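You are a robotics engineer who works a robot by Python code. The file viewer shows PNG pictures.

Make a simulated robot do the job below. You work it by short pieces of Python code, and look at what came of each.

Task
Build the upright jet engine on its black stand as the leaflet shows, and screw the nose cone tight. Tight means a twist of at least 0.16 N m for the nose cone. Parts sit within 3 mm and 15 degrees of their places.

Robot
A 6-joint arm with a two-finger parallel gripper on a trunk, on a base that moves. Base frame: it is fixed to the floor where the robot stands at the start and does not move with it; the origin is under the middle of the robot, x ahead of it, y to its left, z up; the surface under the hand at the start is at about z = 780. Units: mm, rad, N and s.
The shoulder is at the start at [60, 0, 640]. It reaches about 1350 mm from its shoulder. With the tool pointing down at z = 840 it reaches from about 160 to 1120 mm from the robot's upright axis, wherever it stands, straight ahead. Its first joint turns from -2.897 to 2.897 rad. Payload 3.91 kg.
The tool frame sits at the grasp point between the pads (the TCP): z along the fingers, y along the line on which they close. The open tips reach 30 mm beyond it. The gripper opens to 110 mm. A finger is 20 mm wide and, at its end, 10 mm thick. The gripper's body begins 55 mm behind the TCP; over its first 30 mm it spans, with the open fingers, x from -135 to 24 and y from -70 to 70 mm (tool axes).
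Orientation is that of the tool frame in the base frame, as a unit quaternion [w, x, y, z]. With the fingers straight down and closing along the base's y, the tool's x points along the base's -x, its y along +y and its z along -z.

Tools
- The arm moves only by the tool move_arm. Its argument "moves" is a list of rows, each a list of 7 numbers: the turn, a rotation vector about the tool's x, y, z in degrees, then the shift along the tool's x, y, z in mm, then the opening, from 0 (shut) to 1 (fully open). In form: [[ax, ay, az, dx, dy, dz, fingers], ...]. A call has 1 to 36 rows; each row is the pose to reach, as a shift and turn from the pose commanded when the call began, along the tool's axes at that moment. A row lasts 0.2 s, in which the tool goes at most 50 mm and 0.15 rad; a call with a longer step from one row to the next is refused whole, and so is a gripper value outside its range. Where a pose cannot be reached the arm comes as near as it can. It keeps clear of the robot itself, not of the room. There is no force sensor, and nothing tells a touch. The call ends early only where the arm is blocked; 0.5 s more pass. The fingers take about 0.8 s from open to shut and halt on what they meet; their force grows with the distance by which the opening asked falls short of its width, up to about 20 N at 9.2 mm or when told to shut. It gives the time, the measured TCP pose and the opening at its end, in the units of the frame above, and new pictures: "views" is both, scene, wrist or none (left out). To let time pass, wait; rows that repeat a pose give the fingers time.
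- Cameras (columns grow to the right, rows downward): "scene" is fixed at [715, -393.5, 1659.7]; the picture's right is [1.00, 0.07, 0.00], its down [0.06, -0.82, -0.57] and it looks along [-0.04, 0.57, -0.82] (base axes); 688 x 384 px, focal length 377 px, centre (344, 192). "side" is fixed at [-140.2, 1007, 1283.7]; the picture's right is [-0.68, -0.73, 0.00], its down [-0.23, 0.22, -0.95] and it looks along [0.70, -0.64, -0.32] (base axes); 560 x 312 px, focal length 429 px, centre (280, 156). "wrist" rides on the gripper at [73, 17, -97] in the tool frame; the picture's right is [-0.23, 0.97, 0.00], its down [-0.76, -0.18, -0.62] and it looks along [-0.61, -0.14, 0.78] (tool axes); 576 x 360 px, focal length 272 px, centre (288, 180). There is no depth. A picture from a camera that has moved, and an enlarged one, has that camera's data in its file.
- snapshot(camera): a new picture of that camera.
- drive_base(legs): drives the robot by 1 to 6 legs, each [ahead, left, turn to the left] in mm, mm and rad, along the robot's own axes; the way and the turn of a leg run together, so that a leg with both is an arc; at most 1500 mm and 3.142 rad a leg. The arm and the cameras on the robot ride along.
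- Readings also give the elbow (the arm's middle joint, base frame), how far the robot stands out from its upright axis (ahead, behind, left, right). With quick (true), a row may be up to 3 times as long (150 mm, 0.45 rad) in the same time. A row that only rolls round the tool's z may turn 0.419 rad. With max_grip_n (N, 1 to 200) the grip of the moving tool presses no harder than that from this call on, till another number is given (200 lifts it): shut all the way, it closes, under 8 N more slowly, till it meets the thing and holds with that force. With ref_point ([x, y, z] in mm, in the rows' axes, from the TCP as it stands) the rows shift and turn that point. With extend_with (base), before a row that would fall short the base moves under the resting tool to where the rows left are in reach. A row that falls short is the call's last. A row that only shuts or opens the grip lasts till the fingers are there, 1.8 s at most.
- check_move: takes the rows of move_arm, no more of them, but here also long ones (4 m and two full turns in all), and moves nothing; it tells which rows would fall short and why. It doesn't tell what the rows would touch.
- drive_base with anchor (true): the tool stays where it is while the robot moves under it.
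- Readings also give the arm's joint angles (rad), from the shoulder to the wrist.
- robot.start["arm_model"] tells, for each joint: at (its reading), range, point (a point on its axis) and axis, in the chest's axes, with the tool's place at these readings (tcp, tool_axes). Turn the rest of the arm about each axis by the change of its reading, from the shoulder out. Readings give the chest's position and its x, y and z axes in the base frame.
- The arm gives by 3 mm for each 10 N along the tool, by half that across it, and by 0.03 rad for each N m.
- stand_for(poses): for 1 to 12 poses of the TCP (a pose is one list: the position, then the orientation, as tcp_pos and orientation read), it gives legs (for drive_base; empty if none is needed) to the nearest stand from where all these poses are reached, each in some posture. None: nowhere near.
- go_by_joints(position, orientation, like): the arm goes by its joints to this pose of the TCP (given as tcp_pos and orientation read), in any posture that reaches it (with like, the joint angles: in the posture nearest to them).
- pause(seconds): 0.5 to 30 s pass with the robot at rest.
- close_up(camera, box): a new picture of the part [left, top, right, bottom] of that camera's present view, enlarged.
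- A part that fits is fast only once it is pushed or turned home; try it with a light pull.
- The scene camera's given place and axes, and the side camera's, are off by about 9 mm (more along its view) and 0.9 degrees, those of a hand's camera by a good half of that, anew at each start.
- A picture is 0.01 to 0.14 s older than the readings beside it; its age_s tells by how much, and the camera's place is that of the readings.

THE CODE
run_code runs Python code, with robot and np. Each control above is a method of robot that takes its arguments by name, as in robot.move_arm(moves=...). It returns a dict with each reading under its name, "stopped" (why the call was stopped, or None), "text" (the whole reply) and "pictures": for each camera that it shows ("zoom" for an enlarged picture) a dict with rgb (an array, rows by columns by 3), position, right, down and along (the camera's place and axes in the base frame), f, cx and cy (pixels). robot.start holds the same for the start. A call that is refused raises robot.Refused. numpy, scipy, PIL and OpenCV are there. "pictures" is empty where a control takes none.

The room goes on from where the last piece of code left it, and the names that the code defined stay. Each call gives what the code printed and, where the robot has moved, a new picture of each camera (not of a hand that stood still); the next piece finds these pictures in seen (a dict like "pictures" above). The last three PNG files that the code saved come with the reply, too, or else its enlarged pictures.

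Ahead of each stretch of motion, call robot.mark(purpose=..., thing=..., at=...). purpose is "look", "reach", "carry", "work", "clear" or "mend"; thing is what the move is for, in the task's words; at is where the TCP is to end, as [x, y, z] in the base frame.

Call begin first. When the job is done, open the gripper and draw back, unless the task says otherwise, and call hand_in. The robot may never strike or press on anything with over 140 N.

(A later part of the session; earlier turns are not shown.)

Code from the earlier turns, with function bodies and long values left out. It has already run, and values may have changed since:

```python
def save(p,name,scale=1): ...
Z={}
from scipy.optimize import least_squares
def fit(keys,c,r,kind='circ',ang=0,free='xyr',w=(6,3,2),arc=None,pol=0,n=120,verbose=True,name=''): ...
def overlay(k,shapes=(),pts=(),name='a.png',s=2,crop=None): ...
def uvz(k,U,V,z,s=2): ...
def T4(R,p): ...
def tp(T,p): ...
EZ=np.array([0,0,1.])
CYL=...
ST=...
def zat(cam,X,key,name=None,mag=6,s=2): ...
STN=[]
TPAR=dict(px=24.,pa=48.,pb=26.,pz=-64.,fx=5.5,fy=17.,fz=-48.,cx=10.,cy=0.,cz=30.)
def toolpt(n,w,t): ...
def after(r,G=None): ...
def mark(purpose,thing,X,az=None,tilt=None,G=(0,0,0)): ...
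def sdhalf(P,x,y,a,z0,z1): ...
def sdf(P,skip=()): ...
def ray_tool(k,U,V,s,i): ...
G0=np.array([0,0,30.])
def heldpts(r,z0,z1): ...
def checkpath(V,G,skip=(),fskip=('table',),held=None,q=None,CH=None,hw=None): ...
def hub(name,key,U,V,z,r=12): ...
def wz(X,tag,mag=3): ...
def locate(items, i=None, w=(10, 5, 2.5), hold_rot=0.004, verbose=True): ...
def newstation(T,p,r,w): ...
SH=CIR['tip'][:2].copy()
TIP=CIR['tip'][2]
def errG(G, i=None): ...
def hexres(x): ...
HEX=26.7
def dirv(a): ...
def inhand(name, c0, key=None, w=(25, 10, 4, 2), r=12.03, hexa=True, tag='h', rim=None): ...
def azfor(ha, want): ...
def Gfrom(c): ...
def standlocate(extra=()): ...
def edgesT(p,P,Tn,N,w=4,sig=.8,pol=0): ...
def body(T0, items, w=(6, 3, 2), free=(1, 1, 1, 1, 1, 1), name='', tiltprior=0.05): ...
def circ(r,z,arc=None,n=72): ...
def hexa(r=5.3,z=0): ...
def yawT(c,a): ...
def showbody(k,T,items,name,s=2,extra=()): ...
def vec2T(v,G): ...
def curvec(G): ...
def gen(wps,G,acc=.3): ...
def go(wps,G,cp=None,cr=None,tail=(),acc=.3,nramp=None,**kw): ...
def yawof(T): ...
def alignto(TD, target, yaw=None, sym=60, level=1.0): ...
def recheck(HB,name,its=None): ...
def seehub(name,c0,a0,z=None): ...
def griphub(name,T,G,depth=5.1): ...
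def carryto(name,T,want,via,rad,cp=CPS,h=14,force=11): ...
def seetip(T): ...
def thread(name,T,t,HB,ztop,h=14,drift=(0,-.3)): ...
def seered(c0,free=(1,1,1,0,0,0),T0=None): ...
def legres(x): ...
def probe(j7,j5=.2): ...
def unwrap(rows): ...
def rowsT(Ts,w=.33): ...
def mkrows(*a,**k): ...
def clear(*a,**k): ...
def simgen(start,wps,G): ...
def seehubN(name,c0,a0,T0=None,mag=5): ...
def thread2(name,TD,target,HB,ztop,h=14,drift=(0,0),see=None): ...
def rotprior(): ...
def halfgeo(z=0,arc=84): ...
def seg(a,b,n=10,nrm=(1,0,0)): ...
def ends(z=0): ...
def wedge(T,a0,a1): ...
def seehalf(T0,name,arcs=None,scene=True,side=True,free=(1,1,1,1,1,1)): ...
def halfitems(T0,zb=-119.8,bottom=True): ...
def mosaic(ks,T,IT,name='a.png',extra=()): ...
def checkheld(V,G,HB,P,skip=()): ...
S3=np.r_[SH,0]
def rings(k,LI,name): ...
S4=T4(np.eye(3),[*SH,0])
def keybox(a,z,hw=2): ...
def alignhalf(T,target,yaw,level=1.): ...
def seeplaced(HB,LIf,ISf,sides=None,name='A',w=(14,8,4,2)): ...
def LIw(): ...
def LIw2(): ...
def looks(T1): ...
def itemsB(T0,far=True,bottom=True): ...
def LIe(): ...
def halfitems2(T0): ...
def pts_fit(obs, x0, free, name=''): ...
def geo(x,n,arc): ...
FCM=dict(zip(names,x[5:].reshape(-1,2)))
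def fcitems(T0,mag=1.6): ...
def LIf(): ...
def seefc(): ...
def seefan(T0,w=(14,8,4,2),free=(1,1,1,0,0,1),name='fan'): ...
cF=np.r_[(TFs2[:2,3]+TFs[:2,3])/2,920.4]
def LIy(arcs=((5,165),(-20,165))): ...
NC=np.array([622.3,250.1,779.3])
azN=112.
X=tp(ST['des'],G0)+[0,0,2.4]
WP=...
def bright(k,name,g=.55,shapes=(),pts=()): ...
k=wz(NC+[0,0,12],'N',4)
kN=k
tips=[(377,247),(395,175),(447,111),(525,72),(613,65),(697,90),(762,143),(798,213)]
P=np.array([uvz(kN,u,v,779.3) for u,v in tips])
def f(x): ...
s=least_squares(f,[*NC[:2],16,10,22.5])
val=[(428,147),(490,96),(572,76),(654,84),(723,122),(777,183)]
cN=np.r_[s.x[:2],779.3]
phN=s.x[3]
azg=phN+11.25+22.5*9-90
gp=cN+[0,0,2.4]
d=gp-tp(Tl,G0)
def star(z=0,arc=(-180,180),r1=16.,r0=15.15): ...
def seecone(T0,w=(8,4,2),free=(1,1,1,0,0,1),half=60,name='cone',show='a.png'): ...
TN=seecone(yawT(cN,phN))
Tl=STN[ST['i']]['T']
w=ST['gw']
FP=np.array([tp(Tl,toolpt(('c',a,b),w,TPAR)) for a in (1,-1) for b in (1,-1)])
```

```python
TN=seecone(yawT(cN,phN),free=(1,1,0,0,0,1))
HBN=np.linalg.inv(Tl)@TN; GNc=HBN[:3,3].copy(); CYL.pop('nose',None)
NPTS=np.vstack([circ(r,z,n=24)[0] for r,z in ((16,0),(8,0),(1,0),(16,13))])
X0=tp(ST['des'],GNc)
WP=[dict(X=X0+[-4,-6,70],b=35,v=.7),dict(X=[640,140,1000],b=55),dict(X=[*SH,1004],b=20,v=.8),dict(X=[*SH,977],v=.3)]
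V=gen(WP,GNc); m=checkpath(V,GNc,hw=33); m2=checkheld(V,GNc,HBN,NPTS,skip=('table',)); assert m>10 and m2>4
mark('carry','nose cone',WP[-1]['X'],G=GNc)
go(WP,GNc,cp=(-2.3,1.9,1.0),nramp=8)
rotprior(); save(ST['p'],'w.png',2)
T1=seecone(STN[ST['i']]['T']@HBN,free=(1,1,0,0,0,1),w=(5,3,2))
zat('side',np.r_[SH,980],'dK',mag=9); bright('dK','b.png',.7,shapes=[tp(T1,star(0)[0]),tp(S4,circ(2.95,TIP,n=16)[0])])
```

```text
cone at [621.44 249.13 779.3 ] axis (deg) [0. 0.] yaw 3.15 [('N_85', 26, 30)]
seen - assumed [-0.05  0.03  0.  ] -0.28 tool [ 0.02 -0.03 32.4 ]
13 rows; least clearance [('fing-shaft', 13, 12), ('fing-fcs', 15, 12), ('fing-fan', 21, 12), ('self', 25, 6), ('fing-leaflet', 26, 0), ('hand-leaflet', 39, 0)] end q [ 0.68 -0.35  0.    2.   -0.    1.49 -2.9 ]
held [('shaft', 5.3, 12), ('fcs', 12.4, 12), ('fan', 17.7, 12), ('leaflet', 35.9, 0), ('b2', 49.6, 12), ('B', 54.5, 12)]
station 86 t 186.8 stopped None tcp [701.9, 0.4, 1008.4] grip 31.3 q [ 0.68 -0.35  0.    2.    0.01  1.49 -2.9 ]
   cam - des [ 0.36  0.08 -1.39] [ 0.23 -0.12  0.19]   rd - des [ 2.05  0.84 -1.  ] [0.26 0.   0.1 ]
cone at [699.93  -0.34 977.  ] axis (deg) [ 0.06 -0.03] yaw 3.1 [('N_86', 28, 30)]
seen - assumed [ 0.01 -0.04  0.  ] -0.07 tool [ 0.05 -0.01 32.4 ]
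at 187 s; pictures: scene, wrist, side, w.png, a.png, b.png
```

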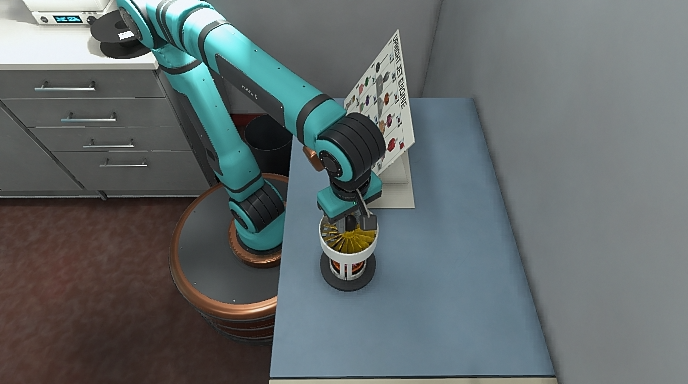

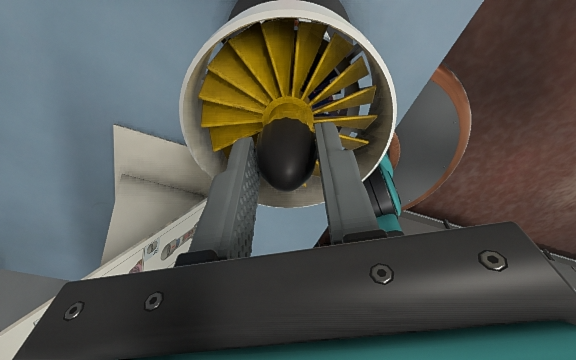

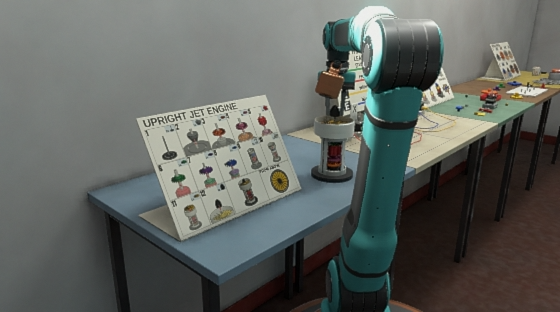

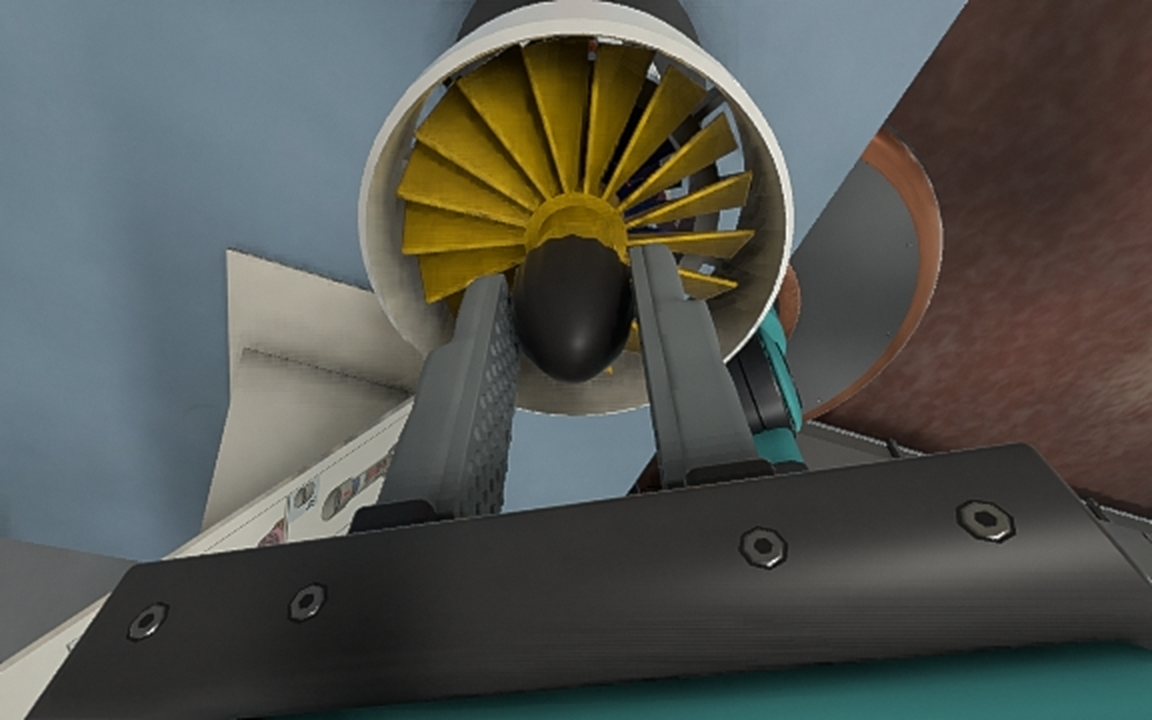

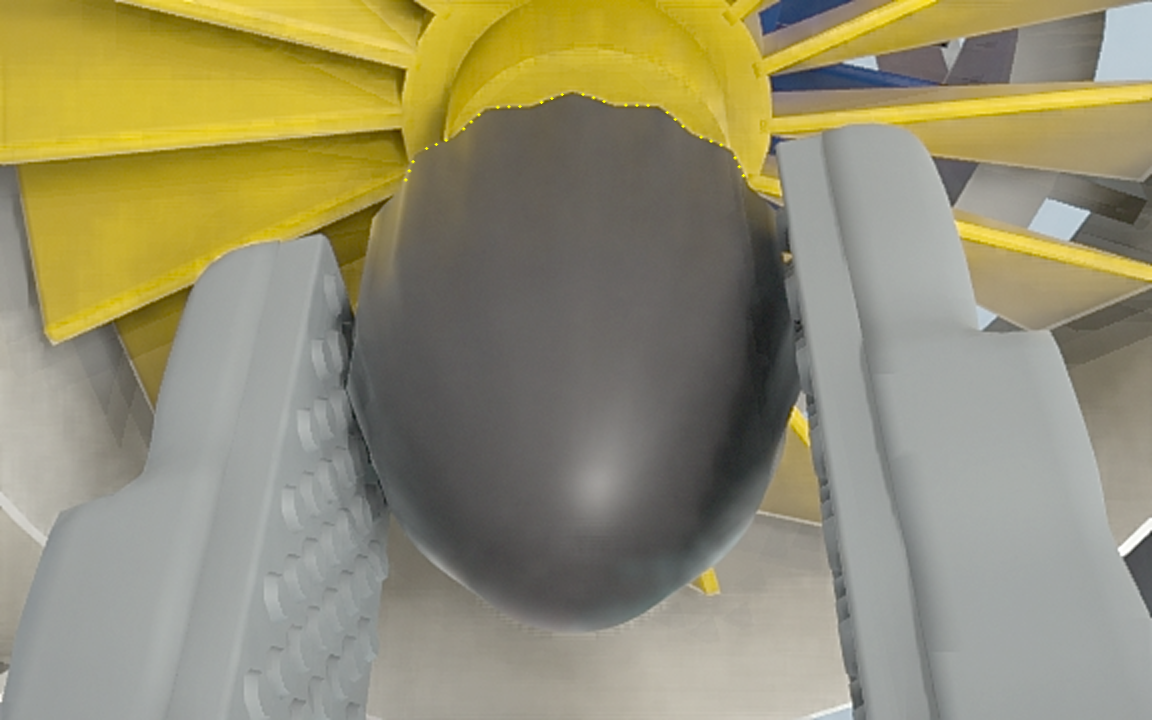

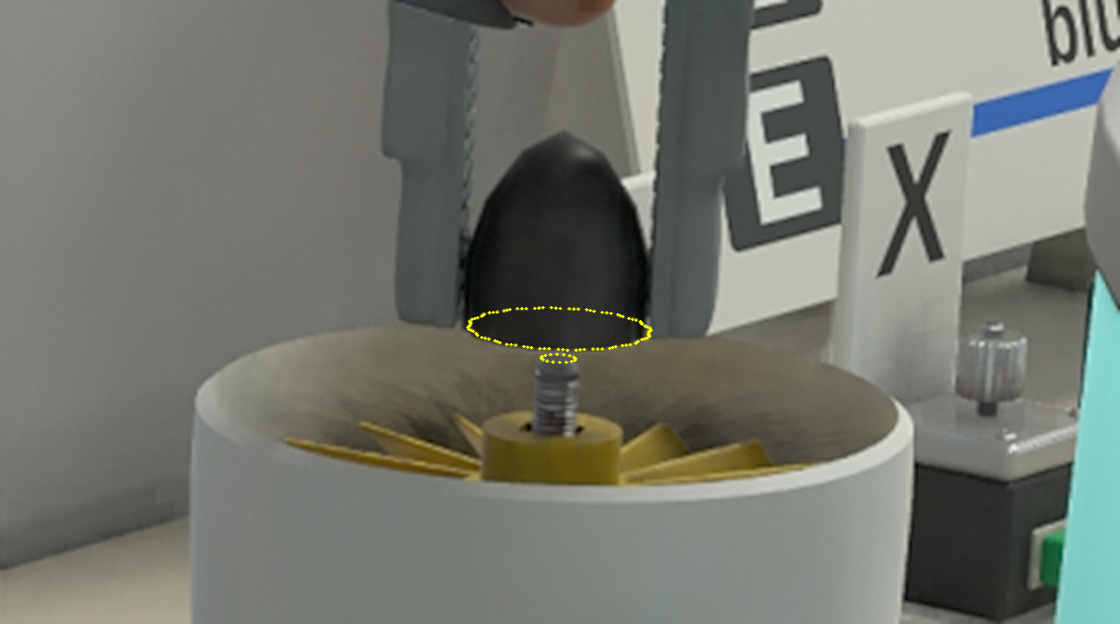

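```python
Tf=body(yawT([*SH,959.2],HEX),[('sK',circ(12.03,0),1),('sK',circ(16.03,-11.05,(180,360)),1)],w=(3,2),free=(1,1,0,0,0,0),name='fan (scene)')
Tc=body(T4(np.eye(3),cF),[('sK',circ(*FCM['ti'],(170,370)),1),('sK',circ(*FCM['to'],(-10,190)),1)],w=(3,2),free=(1,1,0,0,0,0),name='case (scene)')
tf=fit(['sK'],[*SH,TIP],2.95,free='xy',w=(3,2),name='tip (scene)')
ZH=959.2
def handloc(guess=(0,0,0),show='c.png',hub=True):
    rotprior(); STN[ST['i']]['T'][:3,3]=ST['des'][:3,3]+guess; ca=ST['az']+180-13
    k=wz(cF+[0,0,44]+18*dirv(ca),'R',1.75)
    LI=[(k,cF+[0,0,43.85],59.08,(ca-85,ca+85),1),(k,cF+[0,0,41.8],61.6,(ca-115,ca+115),1)]
    if hub:
        k2=wz(np.r_[SH,950]+8*dirv(ca),'U',6); LI+=[(k2,[*SH,ZH-11.05],16.03,(ca-55,ca+55),.25)]
    Tl=locate(LI,hold_rot=.0012,w=(6,3,2))
    if show: rings(k,LI,show)
    return Tl
Tl=handloc((.3,0,-.7)); T1=Tl@HBN; print('cone base',T1[:3,3]-S3,np.degrees(T1[:2,2]))
bright('dK','b.png',.7,shapes=[tp(T1,star(0)[0]),tp(S4,circ(2.95,TIP,n=16)[0]),tp(S4,circ(12,ZH,n=36)[0])])
```

```text
fan (scene) at [700.19  -0.19 959.2 ] axis (deg) [0. 0.] yaw 26.7 [('sK', 71, 72), ('sK', 59, 72)]
case (scene) at [700.01   0.15 920.4 ] axis (deg) [0. 0.] yaw 0.0 [('sK', 68, 72), ('sK', 72, 72)]
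tip (scene) circ {'x': 699.89, 'y': -0.39, 'z': 971.73, 'r': 2.95, 'a': 0.0} inl 120 / 120 med 0.12
located 86 true-des [ 0.91 -0.14 -1.53] [ 0.31 -0.12  0.14] true-cmd [ 3.21 -2.04 -2.53]
  inliers [('R_86', 72), ('R_86', 68), ('U_86', 14)]
cone base [  0.98   0.04 975.47] [ 0.  -0.1]
at 187 s; pictures: c.png, b.png
```

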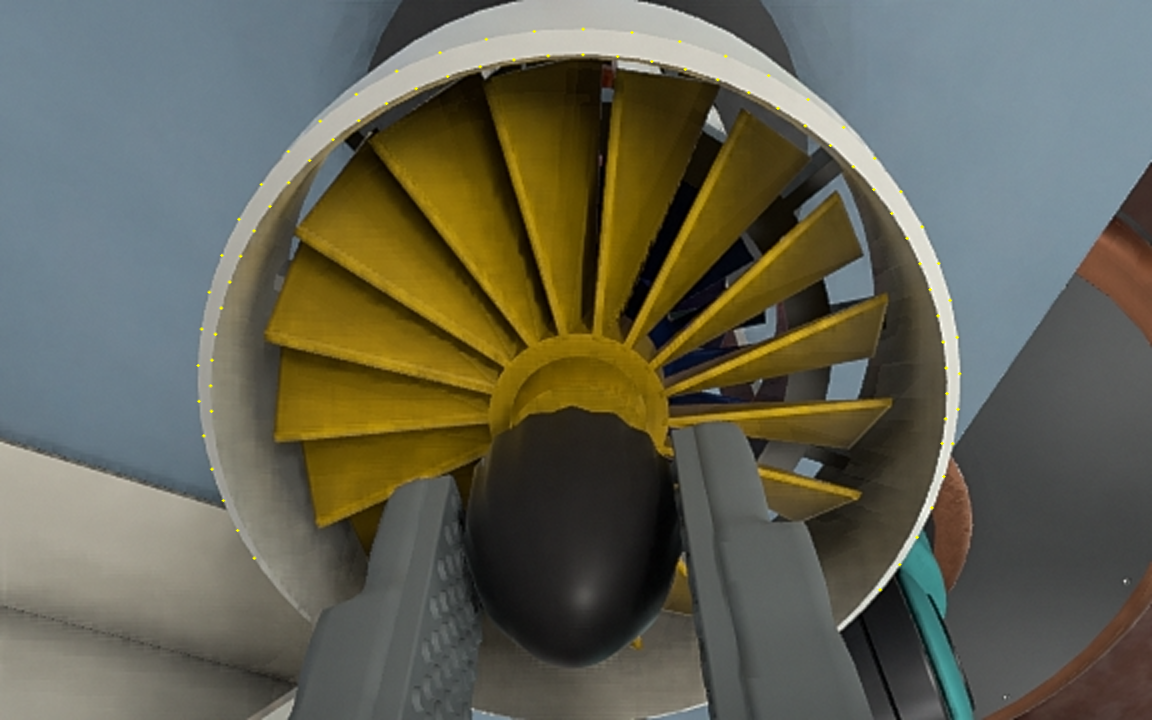

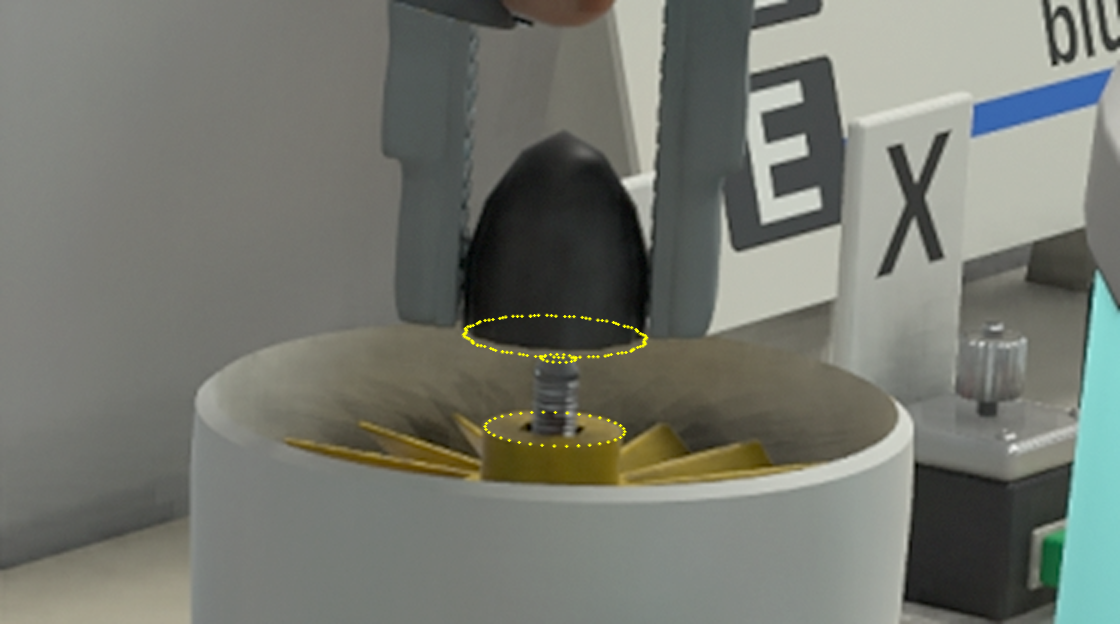

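```python
cF=np.array([700.0,0.1,920.4])
mark('carry','nose cone',[*SH,968.5],G=GNc)
go([dict(dX=[-1.0,-.15,-2],v=.04,b=1),dict(dX=[0,0,-5.4],v=.05)],GNc)
def state(guess,name='cone',side=True):
    Tl=handloc(guess,hub=False); T0=Tl@HBN; T1=seecone(T0,free=(1,1,0,0,0,1),w=(5,3,2),name=name)
    print('base',(T1[:3,3]-S3).round(2),'des base z',round(float(tp(ST['des'],GNc)[2]),2),'az',round(ST['az'],1))
    if side:
        zat('side',np.r_[SH,975],'dK',mag=9); bright('dK','b.png',.7,shapes=[tp(T1,star(0)[0]),tp(S4,circ(12,ZH,n=36)[0])],pts=[tp(T1,[0,0,35])])
    return T1
T1=state((.9,0,0))
```

```text
station 87 t 188.0 stopped None tcp [698.6, 1.4, 1001.7] grip 31.3 q [ 0.68 -0.35  0.    2.01  0.01  1.48 -2.91]
   cam - des [ 0.94  1.37 -0.35] [ 0.25 -0.1   0.18]   rd - des [-0.25  1.99 -0.3 ] [0.26 0.   0.1 ]
located 87 true-des [-0.05  0.92 -0.27] [ 0.2  -0.2   0.14] true-cmd [ 2.25 -0.98 -1.27]
  inliers [('R_87', 72), ('R_87', 65)]
cone at [698.97   0.41 969.33] axis (deg) [-0.08  0.01] yaw 3.08 [('N_87', 25, 30)]
seen - assumed [ 0.03 -0.04  0.  ] -0.09 tool [ 0.06 -0.03 32.4 ]
base [ -0.91   0.85 969.33] des base z 969.6 az 127.2
at 188 s; pictures: scene, wrist, side, c.png, a.png, b.png
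```

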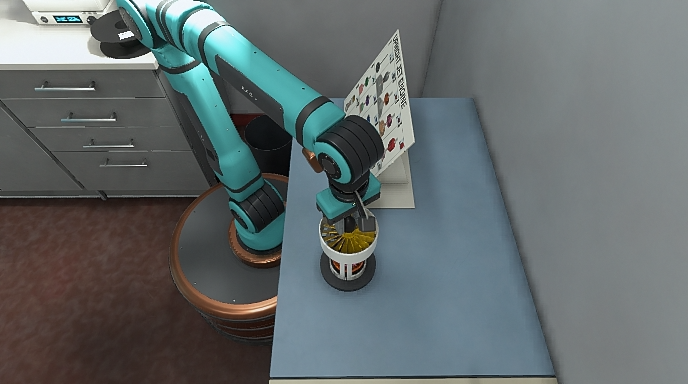

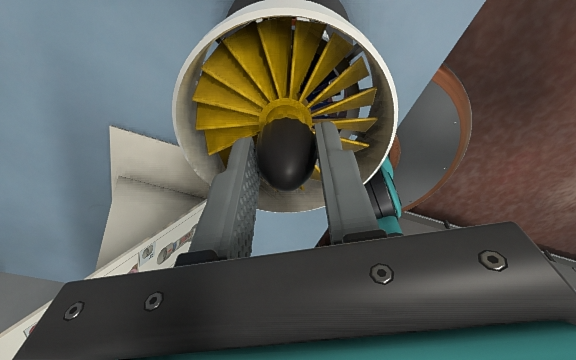

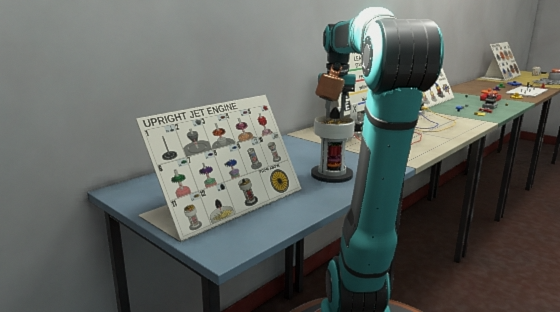

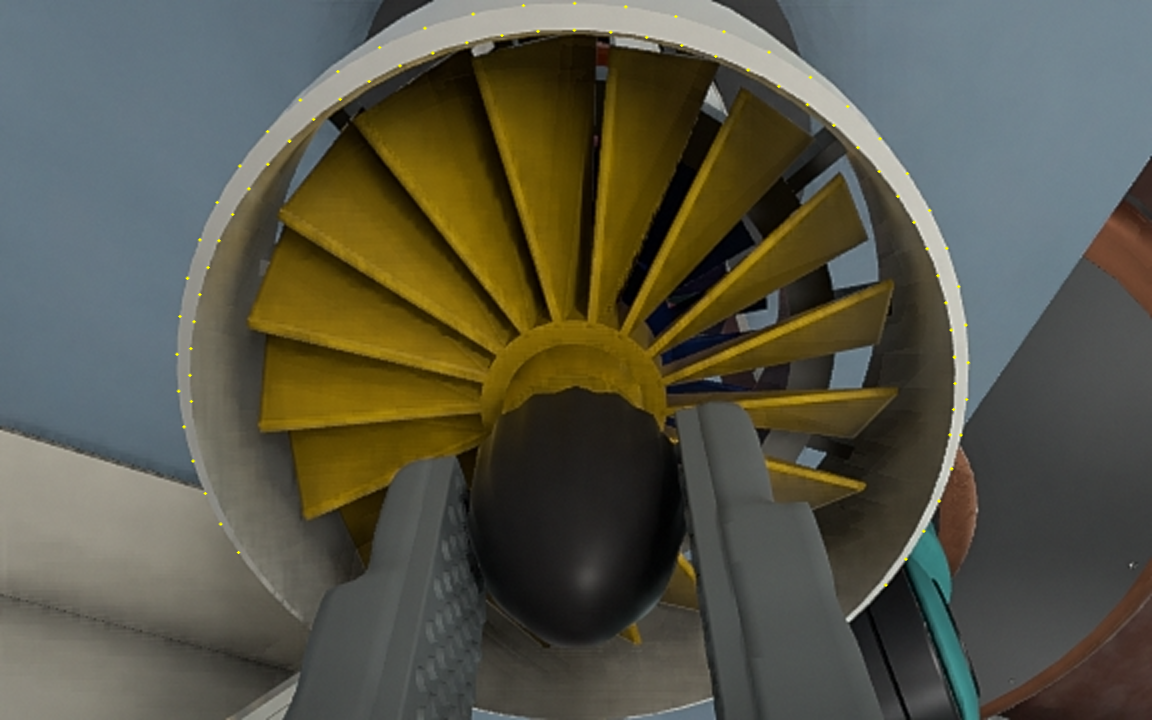

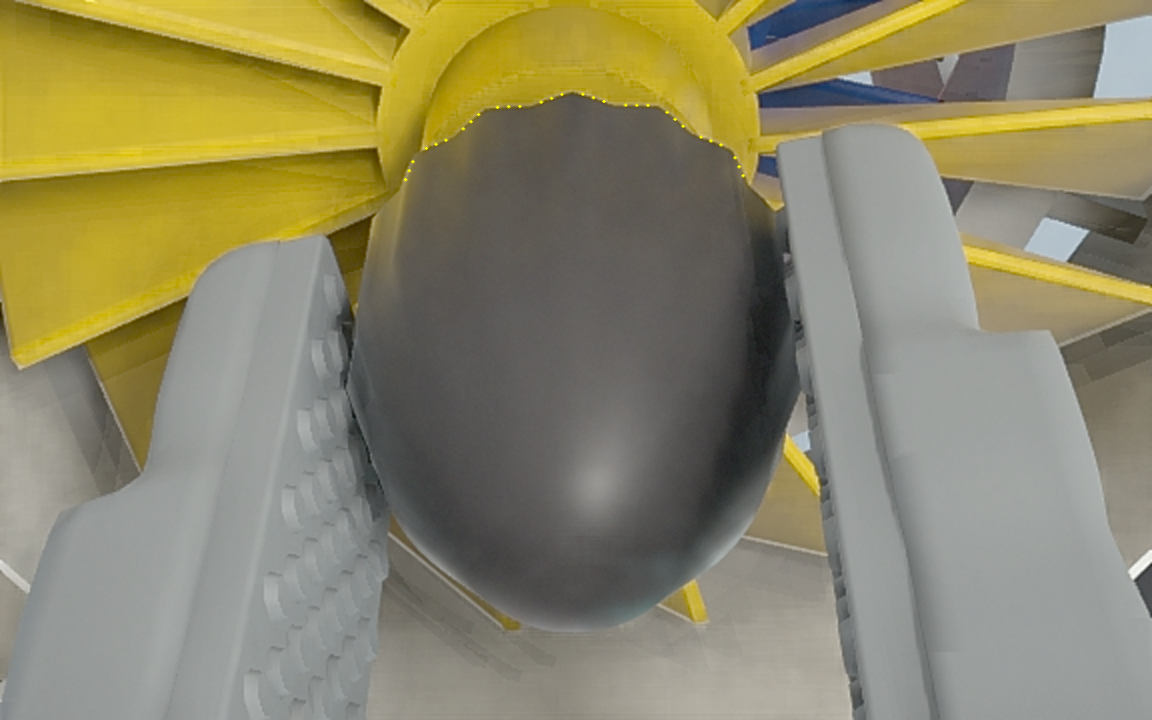

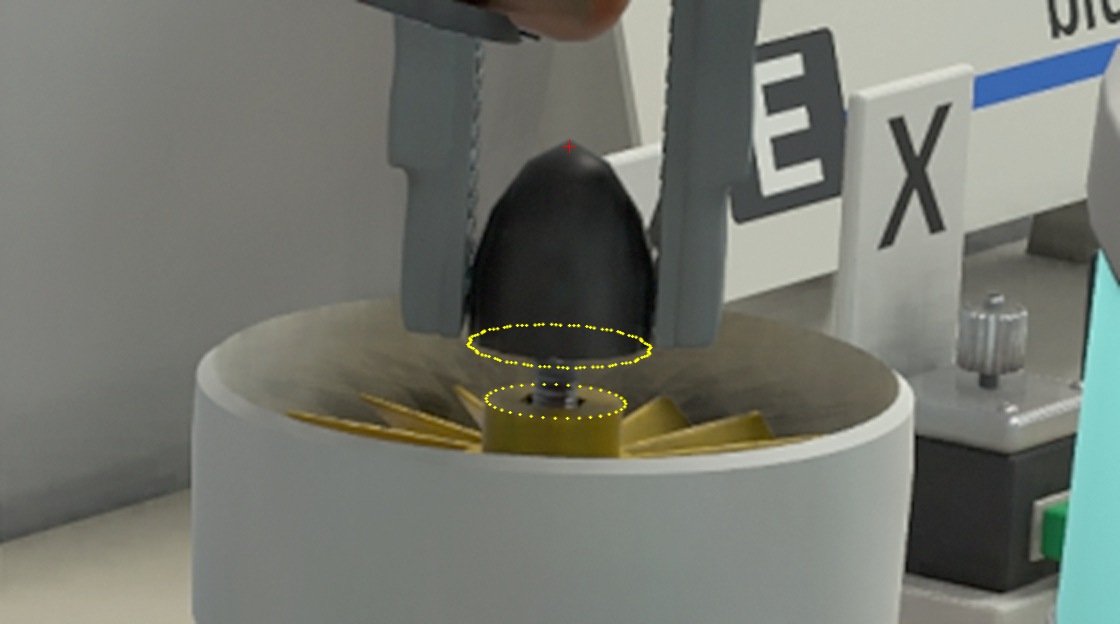

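```python
go([dict(dX=[.45,-.4,-3.0],v=.04)],GNc)
T1=state((0,.8,.8))
```

```text
station 88 t 189.0 stopped None tcp [698.4, 0.4, 998.5] grip 31.3 q [ 0.68 -0.35  0.    2.02  0.01  1.47 -2.91]
   cam - des [ 0.44  0.54 -1.18] [ 0.26 -0.17  0.07]   rd - des [-0.9   1.39 -0.5 ] [0.26 0.   0.1 ]
located 88 true-des [-0.18  0.8  -0.97] [ 0.29 -0.21  0.08] true-cmd [ 2.12 -1.1  -1.97]
  inliers [('R_88', 72), ('R_88', 70)]
cone at [699.32  -0.1  965.63] axis (deg) [-0.09 -0.08] yaw 3.23 [('N_88', 28, 30)]
seen - assumed [ 0.05 -0.08  0.  ] 0.11 tool [ 0.11 -0.01 32.4 ]
base [ -0.56   0.34 965.63] des base z 966.6 az 127.2
at 189 s; pictures: scene, wrist, side, c.png, a.png, b.png
```

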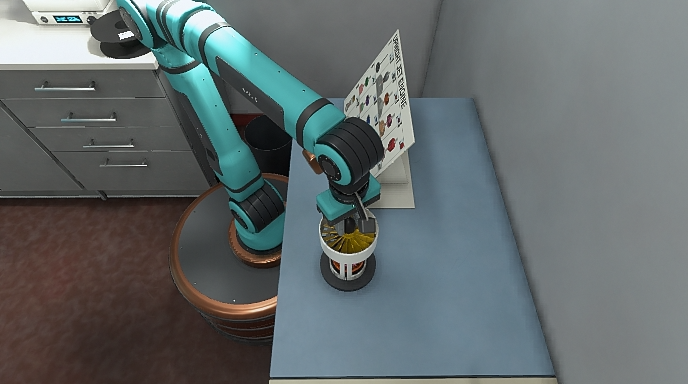

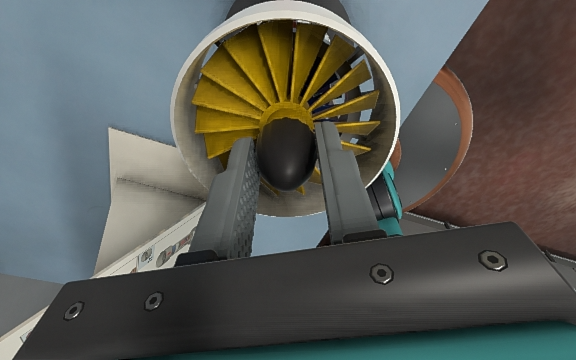

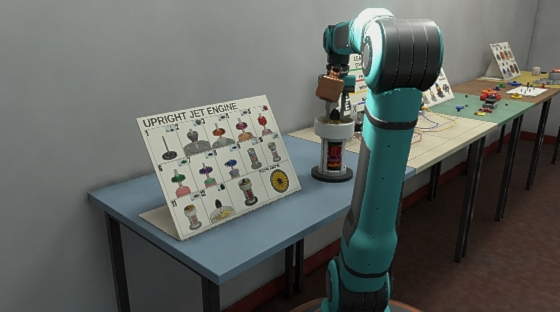

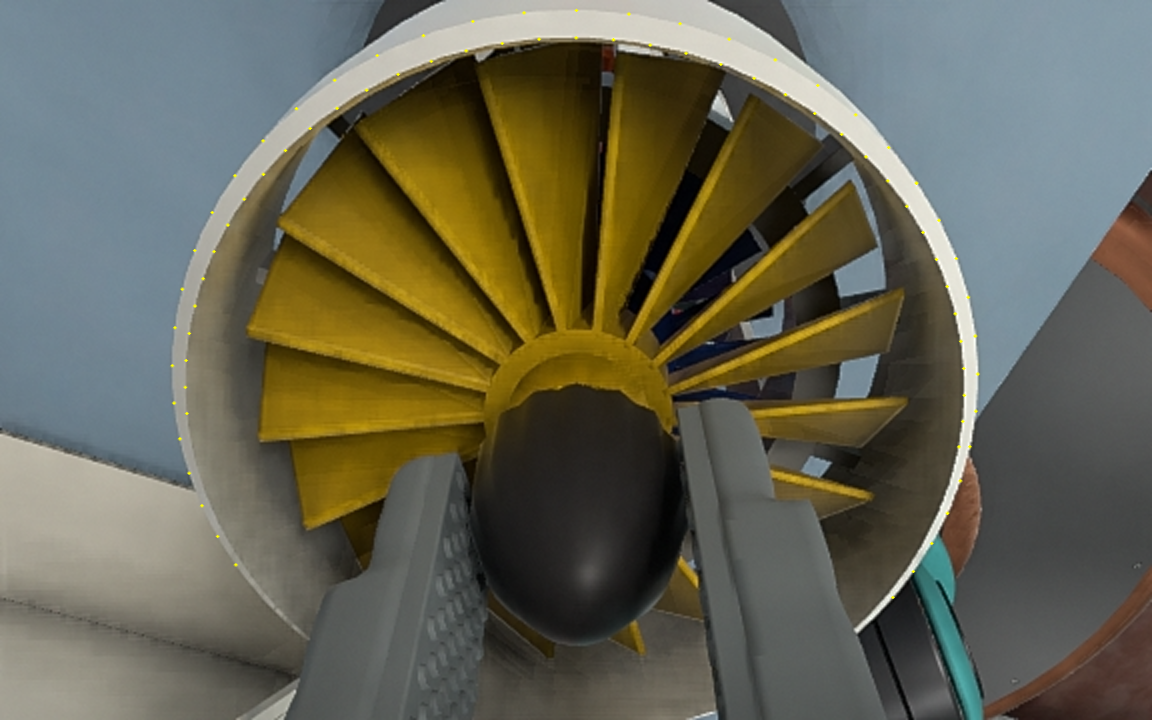

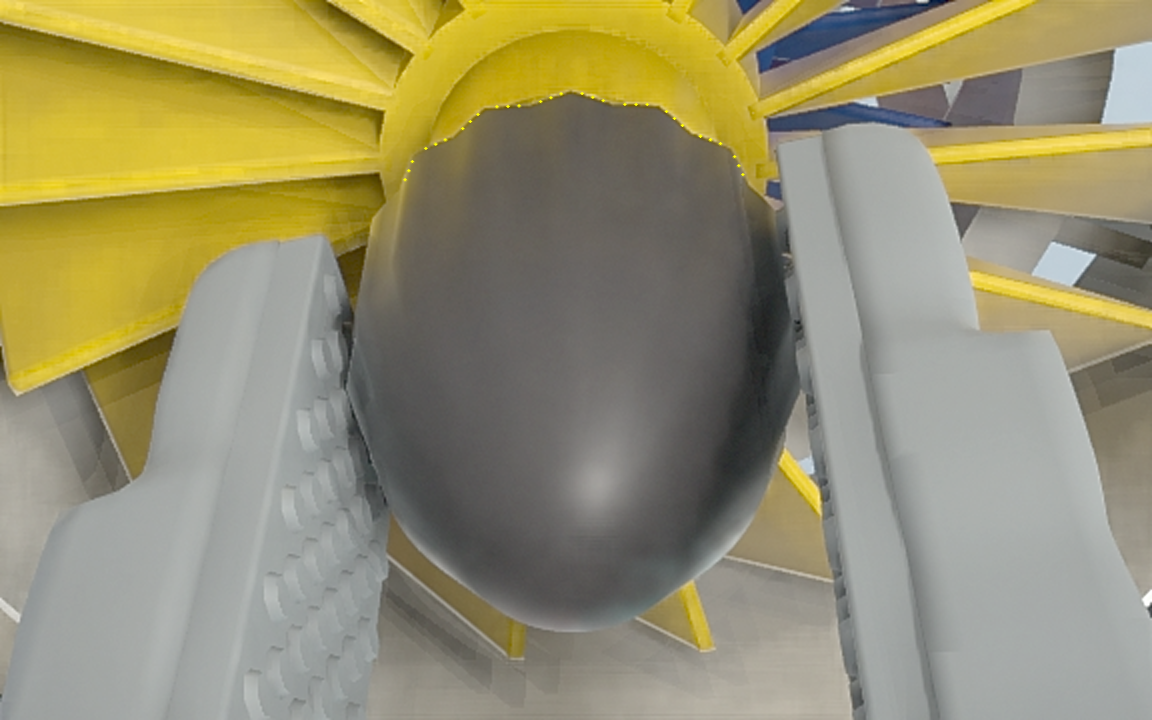

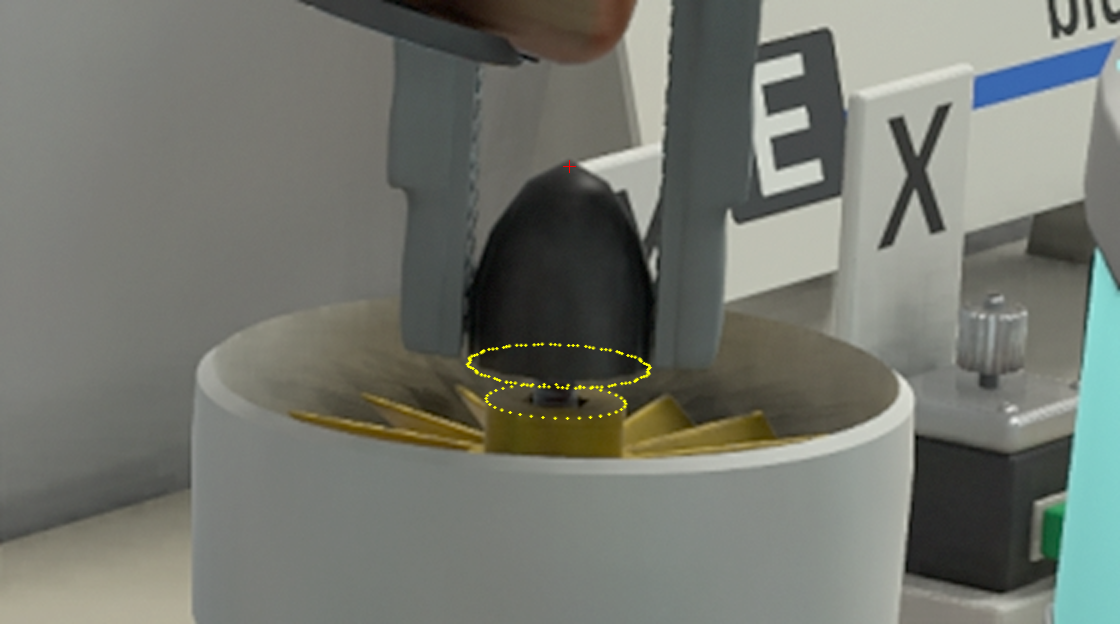

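```python
go([dict(dX=[.15,-.1,-3.6],v=.04)],GNc)
T1=state((0,.8,.5))
```

```text
station 89 t 189.6 stopped None tcp [699.9, 0.0, 997.8] grip 31.4 q [ 0.68 -0.35  0.    2.02  0.01  1.47 -2.91]
   cam - des [-0.25  1.77  2.32] [ 0.3  -0.07  0.13]   rd - des [0.45 1.09 2.4 ] [ 0.56 -0.15  0.1 ]
located 89 true-des [0.11 1.01 1.65] [ 0.3  -0.25  0.11] true-cmd [ 2.41 -0.89  0.65]
  inliers [('R_89', 72), ('R_89', 65)]
cone at [699.84  -0.04 964.65] axis (deg) [-0.13 -0.09] yaw 3.11 [('N_89', 25, 30)]
seen - assumed [ 0.1  -0.13  0.  ] -0.04 tool [ 0.18 -0.03 32.4 ]
base [ -0.04   0.4  964.65] des base z 963.0 az 127.2
at 190 s; pictures: scene, wrist, side, c.png, a.png, b.png
```

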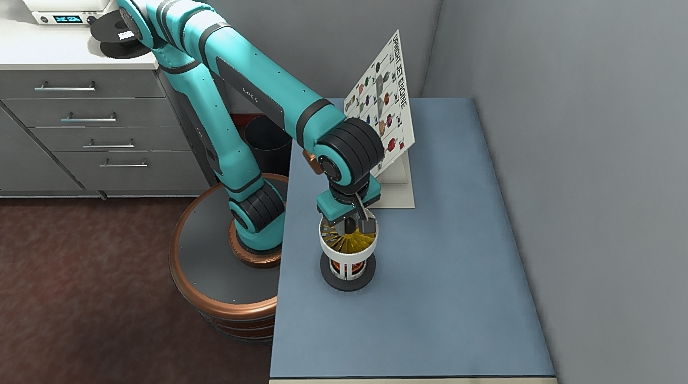

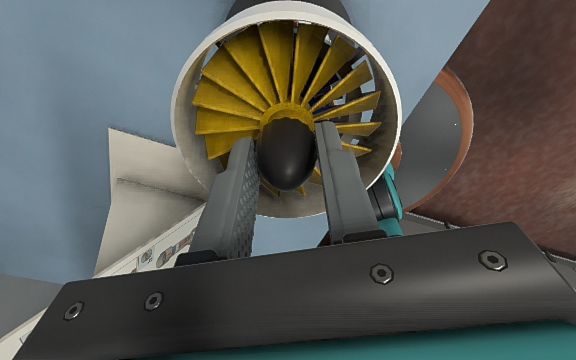

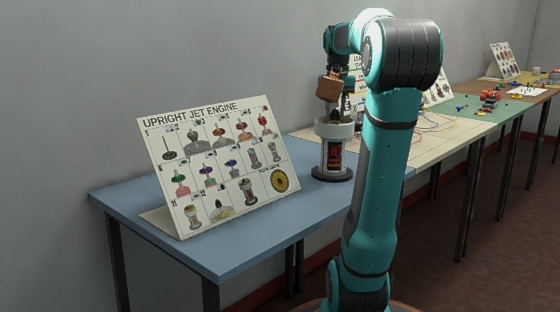

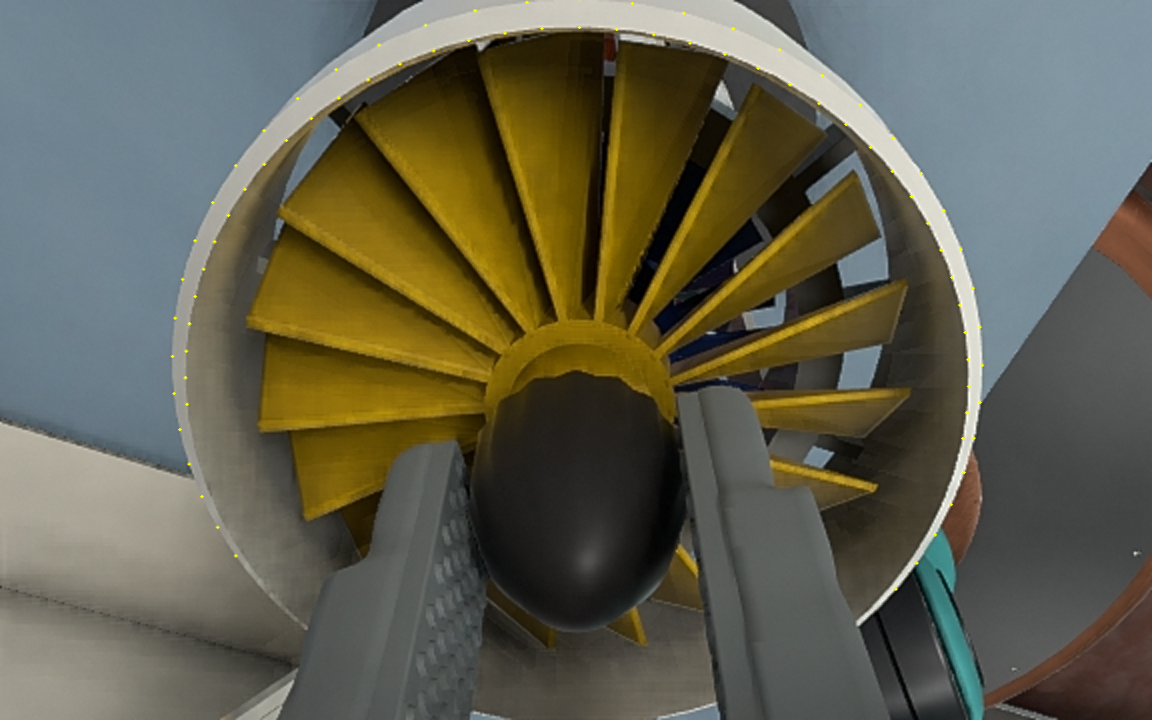

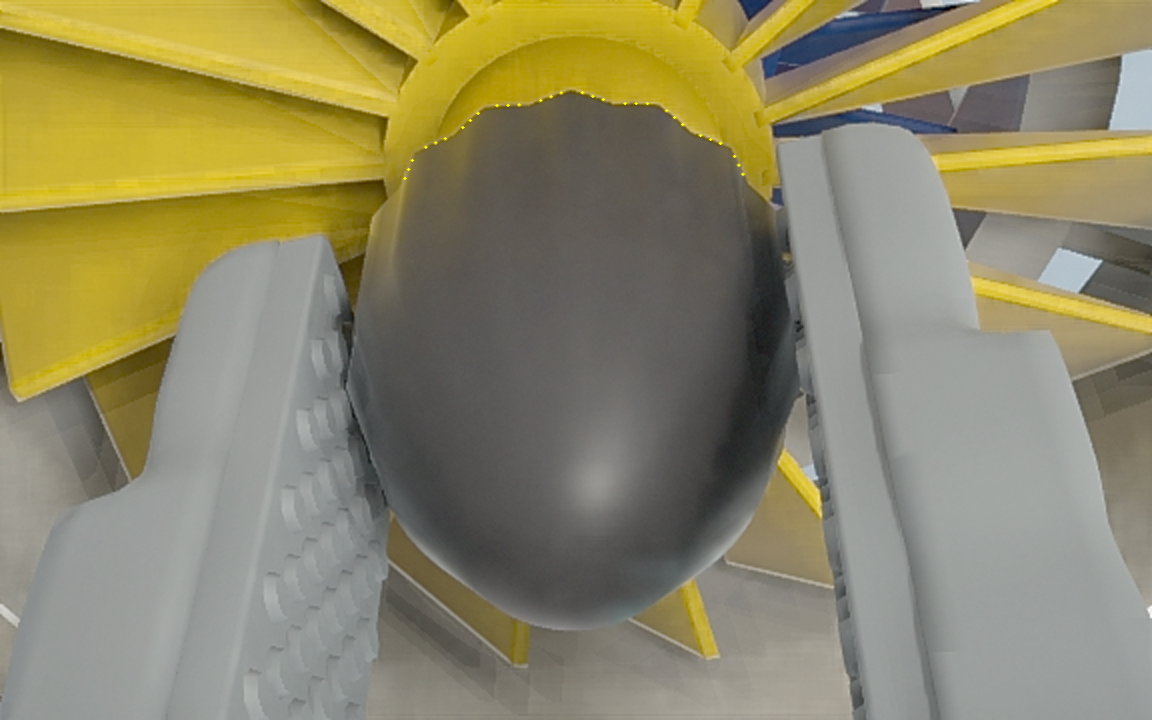

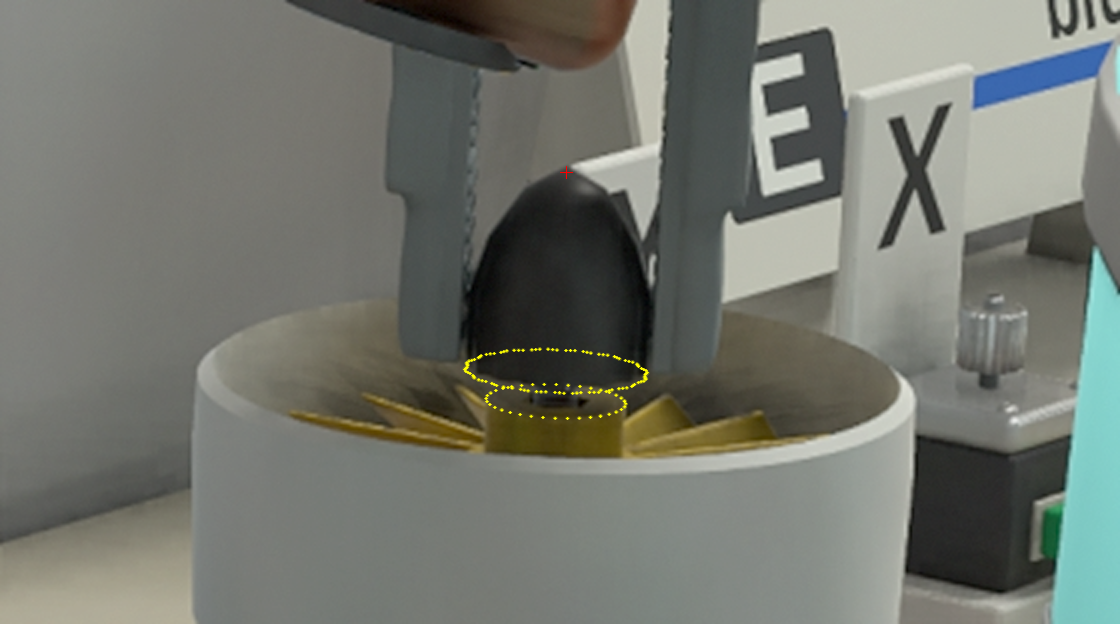

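```python
def rollrows(daz,dz=0,w=None,vmax=23.,acc=8.,w0=None,dxy=(0,0)):
    n=2
    while True:
        v=np.minimum(np.minimum(np.arange(1,n+1),np.arange(n,0,-1))*acc,vmax)
        if v.sum()>=abs(daz): break
        n+=1
    f=np.cumsum(v)/v.sum(); b=curvec(GC); V=np.tile(b,(n,1)); V[:,3]+=f*daz; V[:,2]+=f*dz; V[:,:2]+=f[:,None]*np.array(dxy)
    if w is not None: V[:,5]=w
    return V
def runV(V,G,**kw):
    rows,Ts=mkrows(V,G,ST['cp'],ST['cr'],ST['cp'],ST['cr'],None); r=robot.move_arm(moves=rows,views='wrist',**kw)
    ST.update(T=Ts[-1],az=V[-1,3],tilt=V[-1,4],w=V[-1,5],rx=V[-1,6],ry=V[-1,7],des=vec2T(V[-1],G))
    if r['stopped']: print(r['text'])
    after(r,G); return r
GC=np.array([0,0,32.4])
V=rollrows(-333,-.5); rows,Ts=mkrows(V,GC,ST['cp'],ST['cr'],ST['cp'],ST['cr'],None); print(np.round(rows,2)); print(robot.check_move(moves=rows)['text'])
```

```text
[[  0.     0.     7.68   0.     0.     0.01   0.  ]
 [  0.     0.    23.03   0.     0.     0.03   0.  ]
 [  0.     0.    45.1    0.     0.     0.07   0.  ]
 [  0.     0.    67.18   0.     0.     0.1    0.  ]
 [  0.     0.    89.25   0.     0.     0.13   0.  ]
 [  0.     0.   111.32   0.     0.     0.17   0.  ]
 [  0.     0.   133.39   0.     0.     0.2    0.  ]
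 [  0.     0.   155.46   0.     0.     0.23   0.  ]
 [  0.     0.   177.54   0.     0.     0.27   0.  ]
 [  0.     0.   199.61   0.     0.     0.3    0.  ]
 [  0.     0.   221.68   0.     0.     0.33   0.  ]
 [  0.     0.   243.75   0.     0.     0.37   0.  ]
 [  0.     0.   265.82   0.     0.     0.4    0.  ]
 [ -0.    -0.   287.9    0.     0.     0.43   0.  ]
 [ -0.    -0.   309.97   0.     0.     0.47   0.  ]
 [ -0.    -0.   325.32   0.     0.     0.49   0.  ]
 [ -0.    -0.   333.     0.     0.     0.5    0.  ]]
every row is in reach
at 190 s; pictures: scene, wrist, side
```

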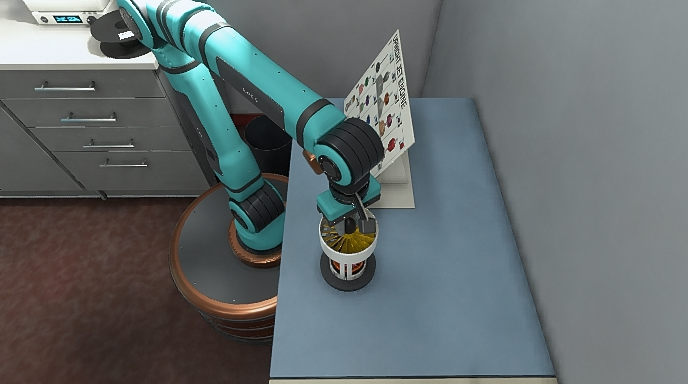

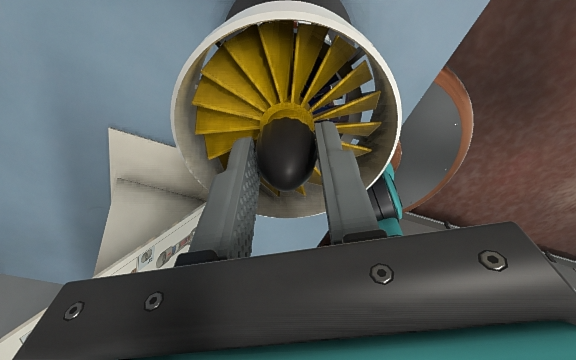

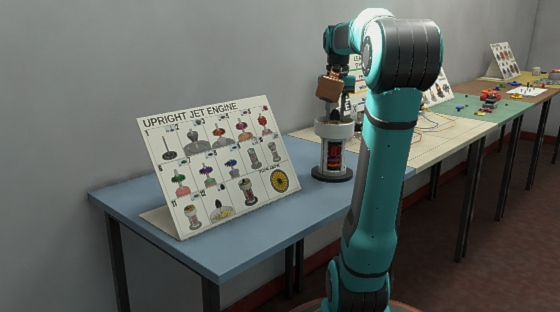

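```python
print(robot.start['arm_model']['range'][-1])
STK=337.5
V=rollrows(-STK,-.5); rows,Ts=mkrows(V,GC,ST['cp'],ST['cr'],ST['cp'],ST['cr'],None); t=robot.check_move(moves=rows)['text']; print(t)
assert 'every row' in t
Z['dK0']=Z['dK']
mark('work','nose cone',[*SH,964],G=GC)
runV(V,GC)
T1=state((0,.8,.8)); Z['dK1']=Z['dK']
```

```text
[-3.00197, 3.00197]
every row is in reach
station 90 t 193.6 stopped None tcp [700.0, 0.1, 995.2] grip 31.4 q [ 0.68 -0.35  0.    2.02  0.01  1.46  2.98]
   cam - des [0.32 2.12 0.63] [ 0.09 -0.27  0.17]   rd - des [0.55 1.19 0.3 ] [ 0.05 -0.25  0.3 ]
located 90 true-des [0.   0.96 0.68] [ 0.11 -0.3   0.24] true-cmd [ 2.3  -0.94 -0.32]
  inliers [('R_90', 71), ('R_90', 63)]
cone at [699.71  -0.03 963.19] axis (deg) [-0.27  0.13] yaw 25.98 [('N_90', 26, 30)]
seen - assumed [0.06 0.02 0.  ] 0.21 tool [ 0.06 -0.07 32.4 ]
base [ -0.17   0.41 963.19] des base z 962.5 az -210.3
at 194 s; pictures: scene, wrist, side, c.png, a.png, b.png
```

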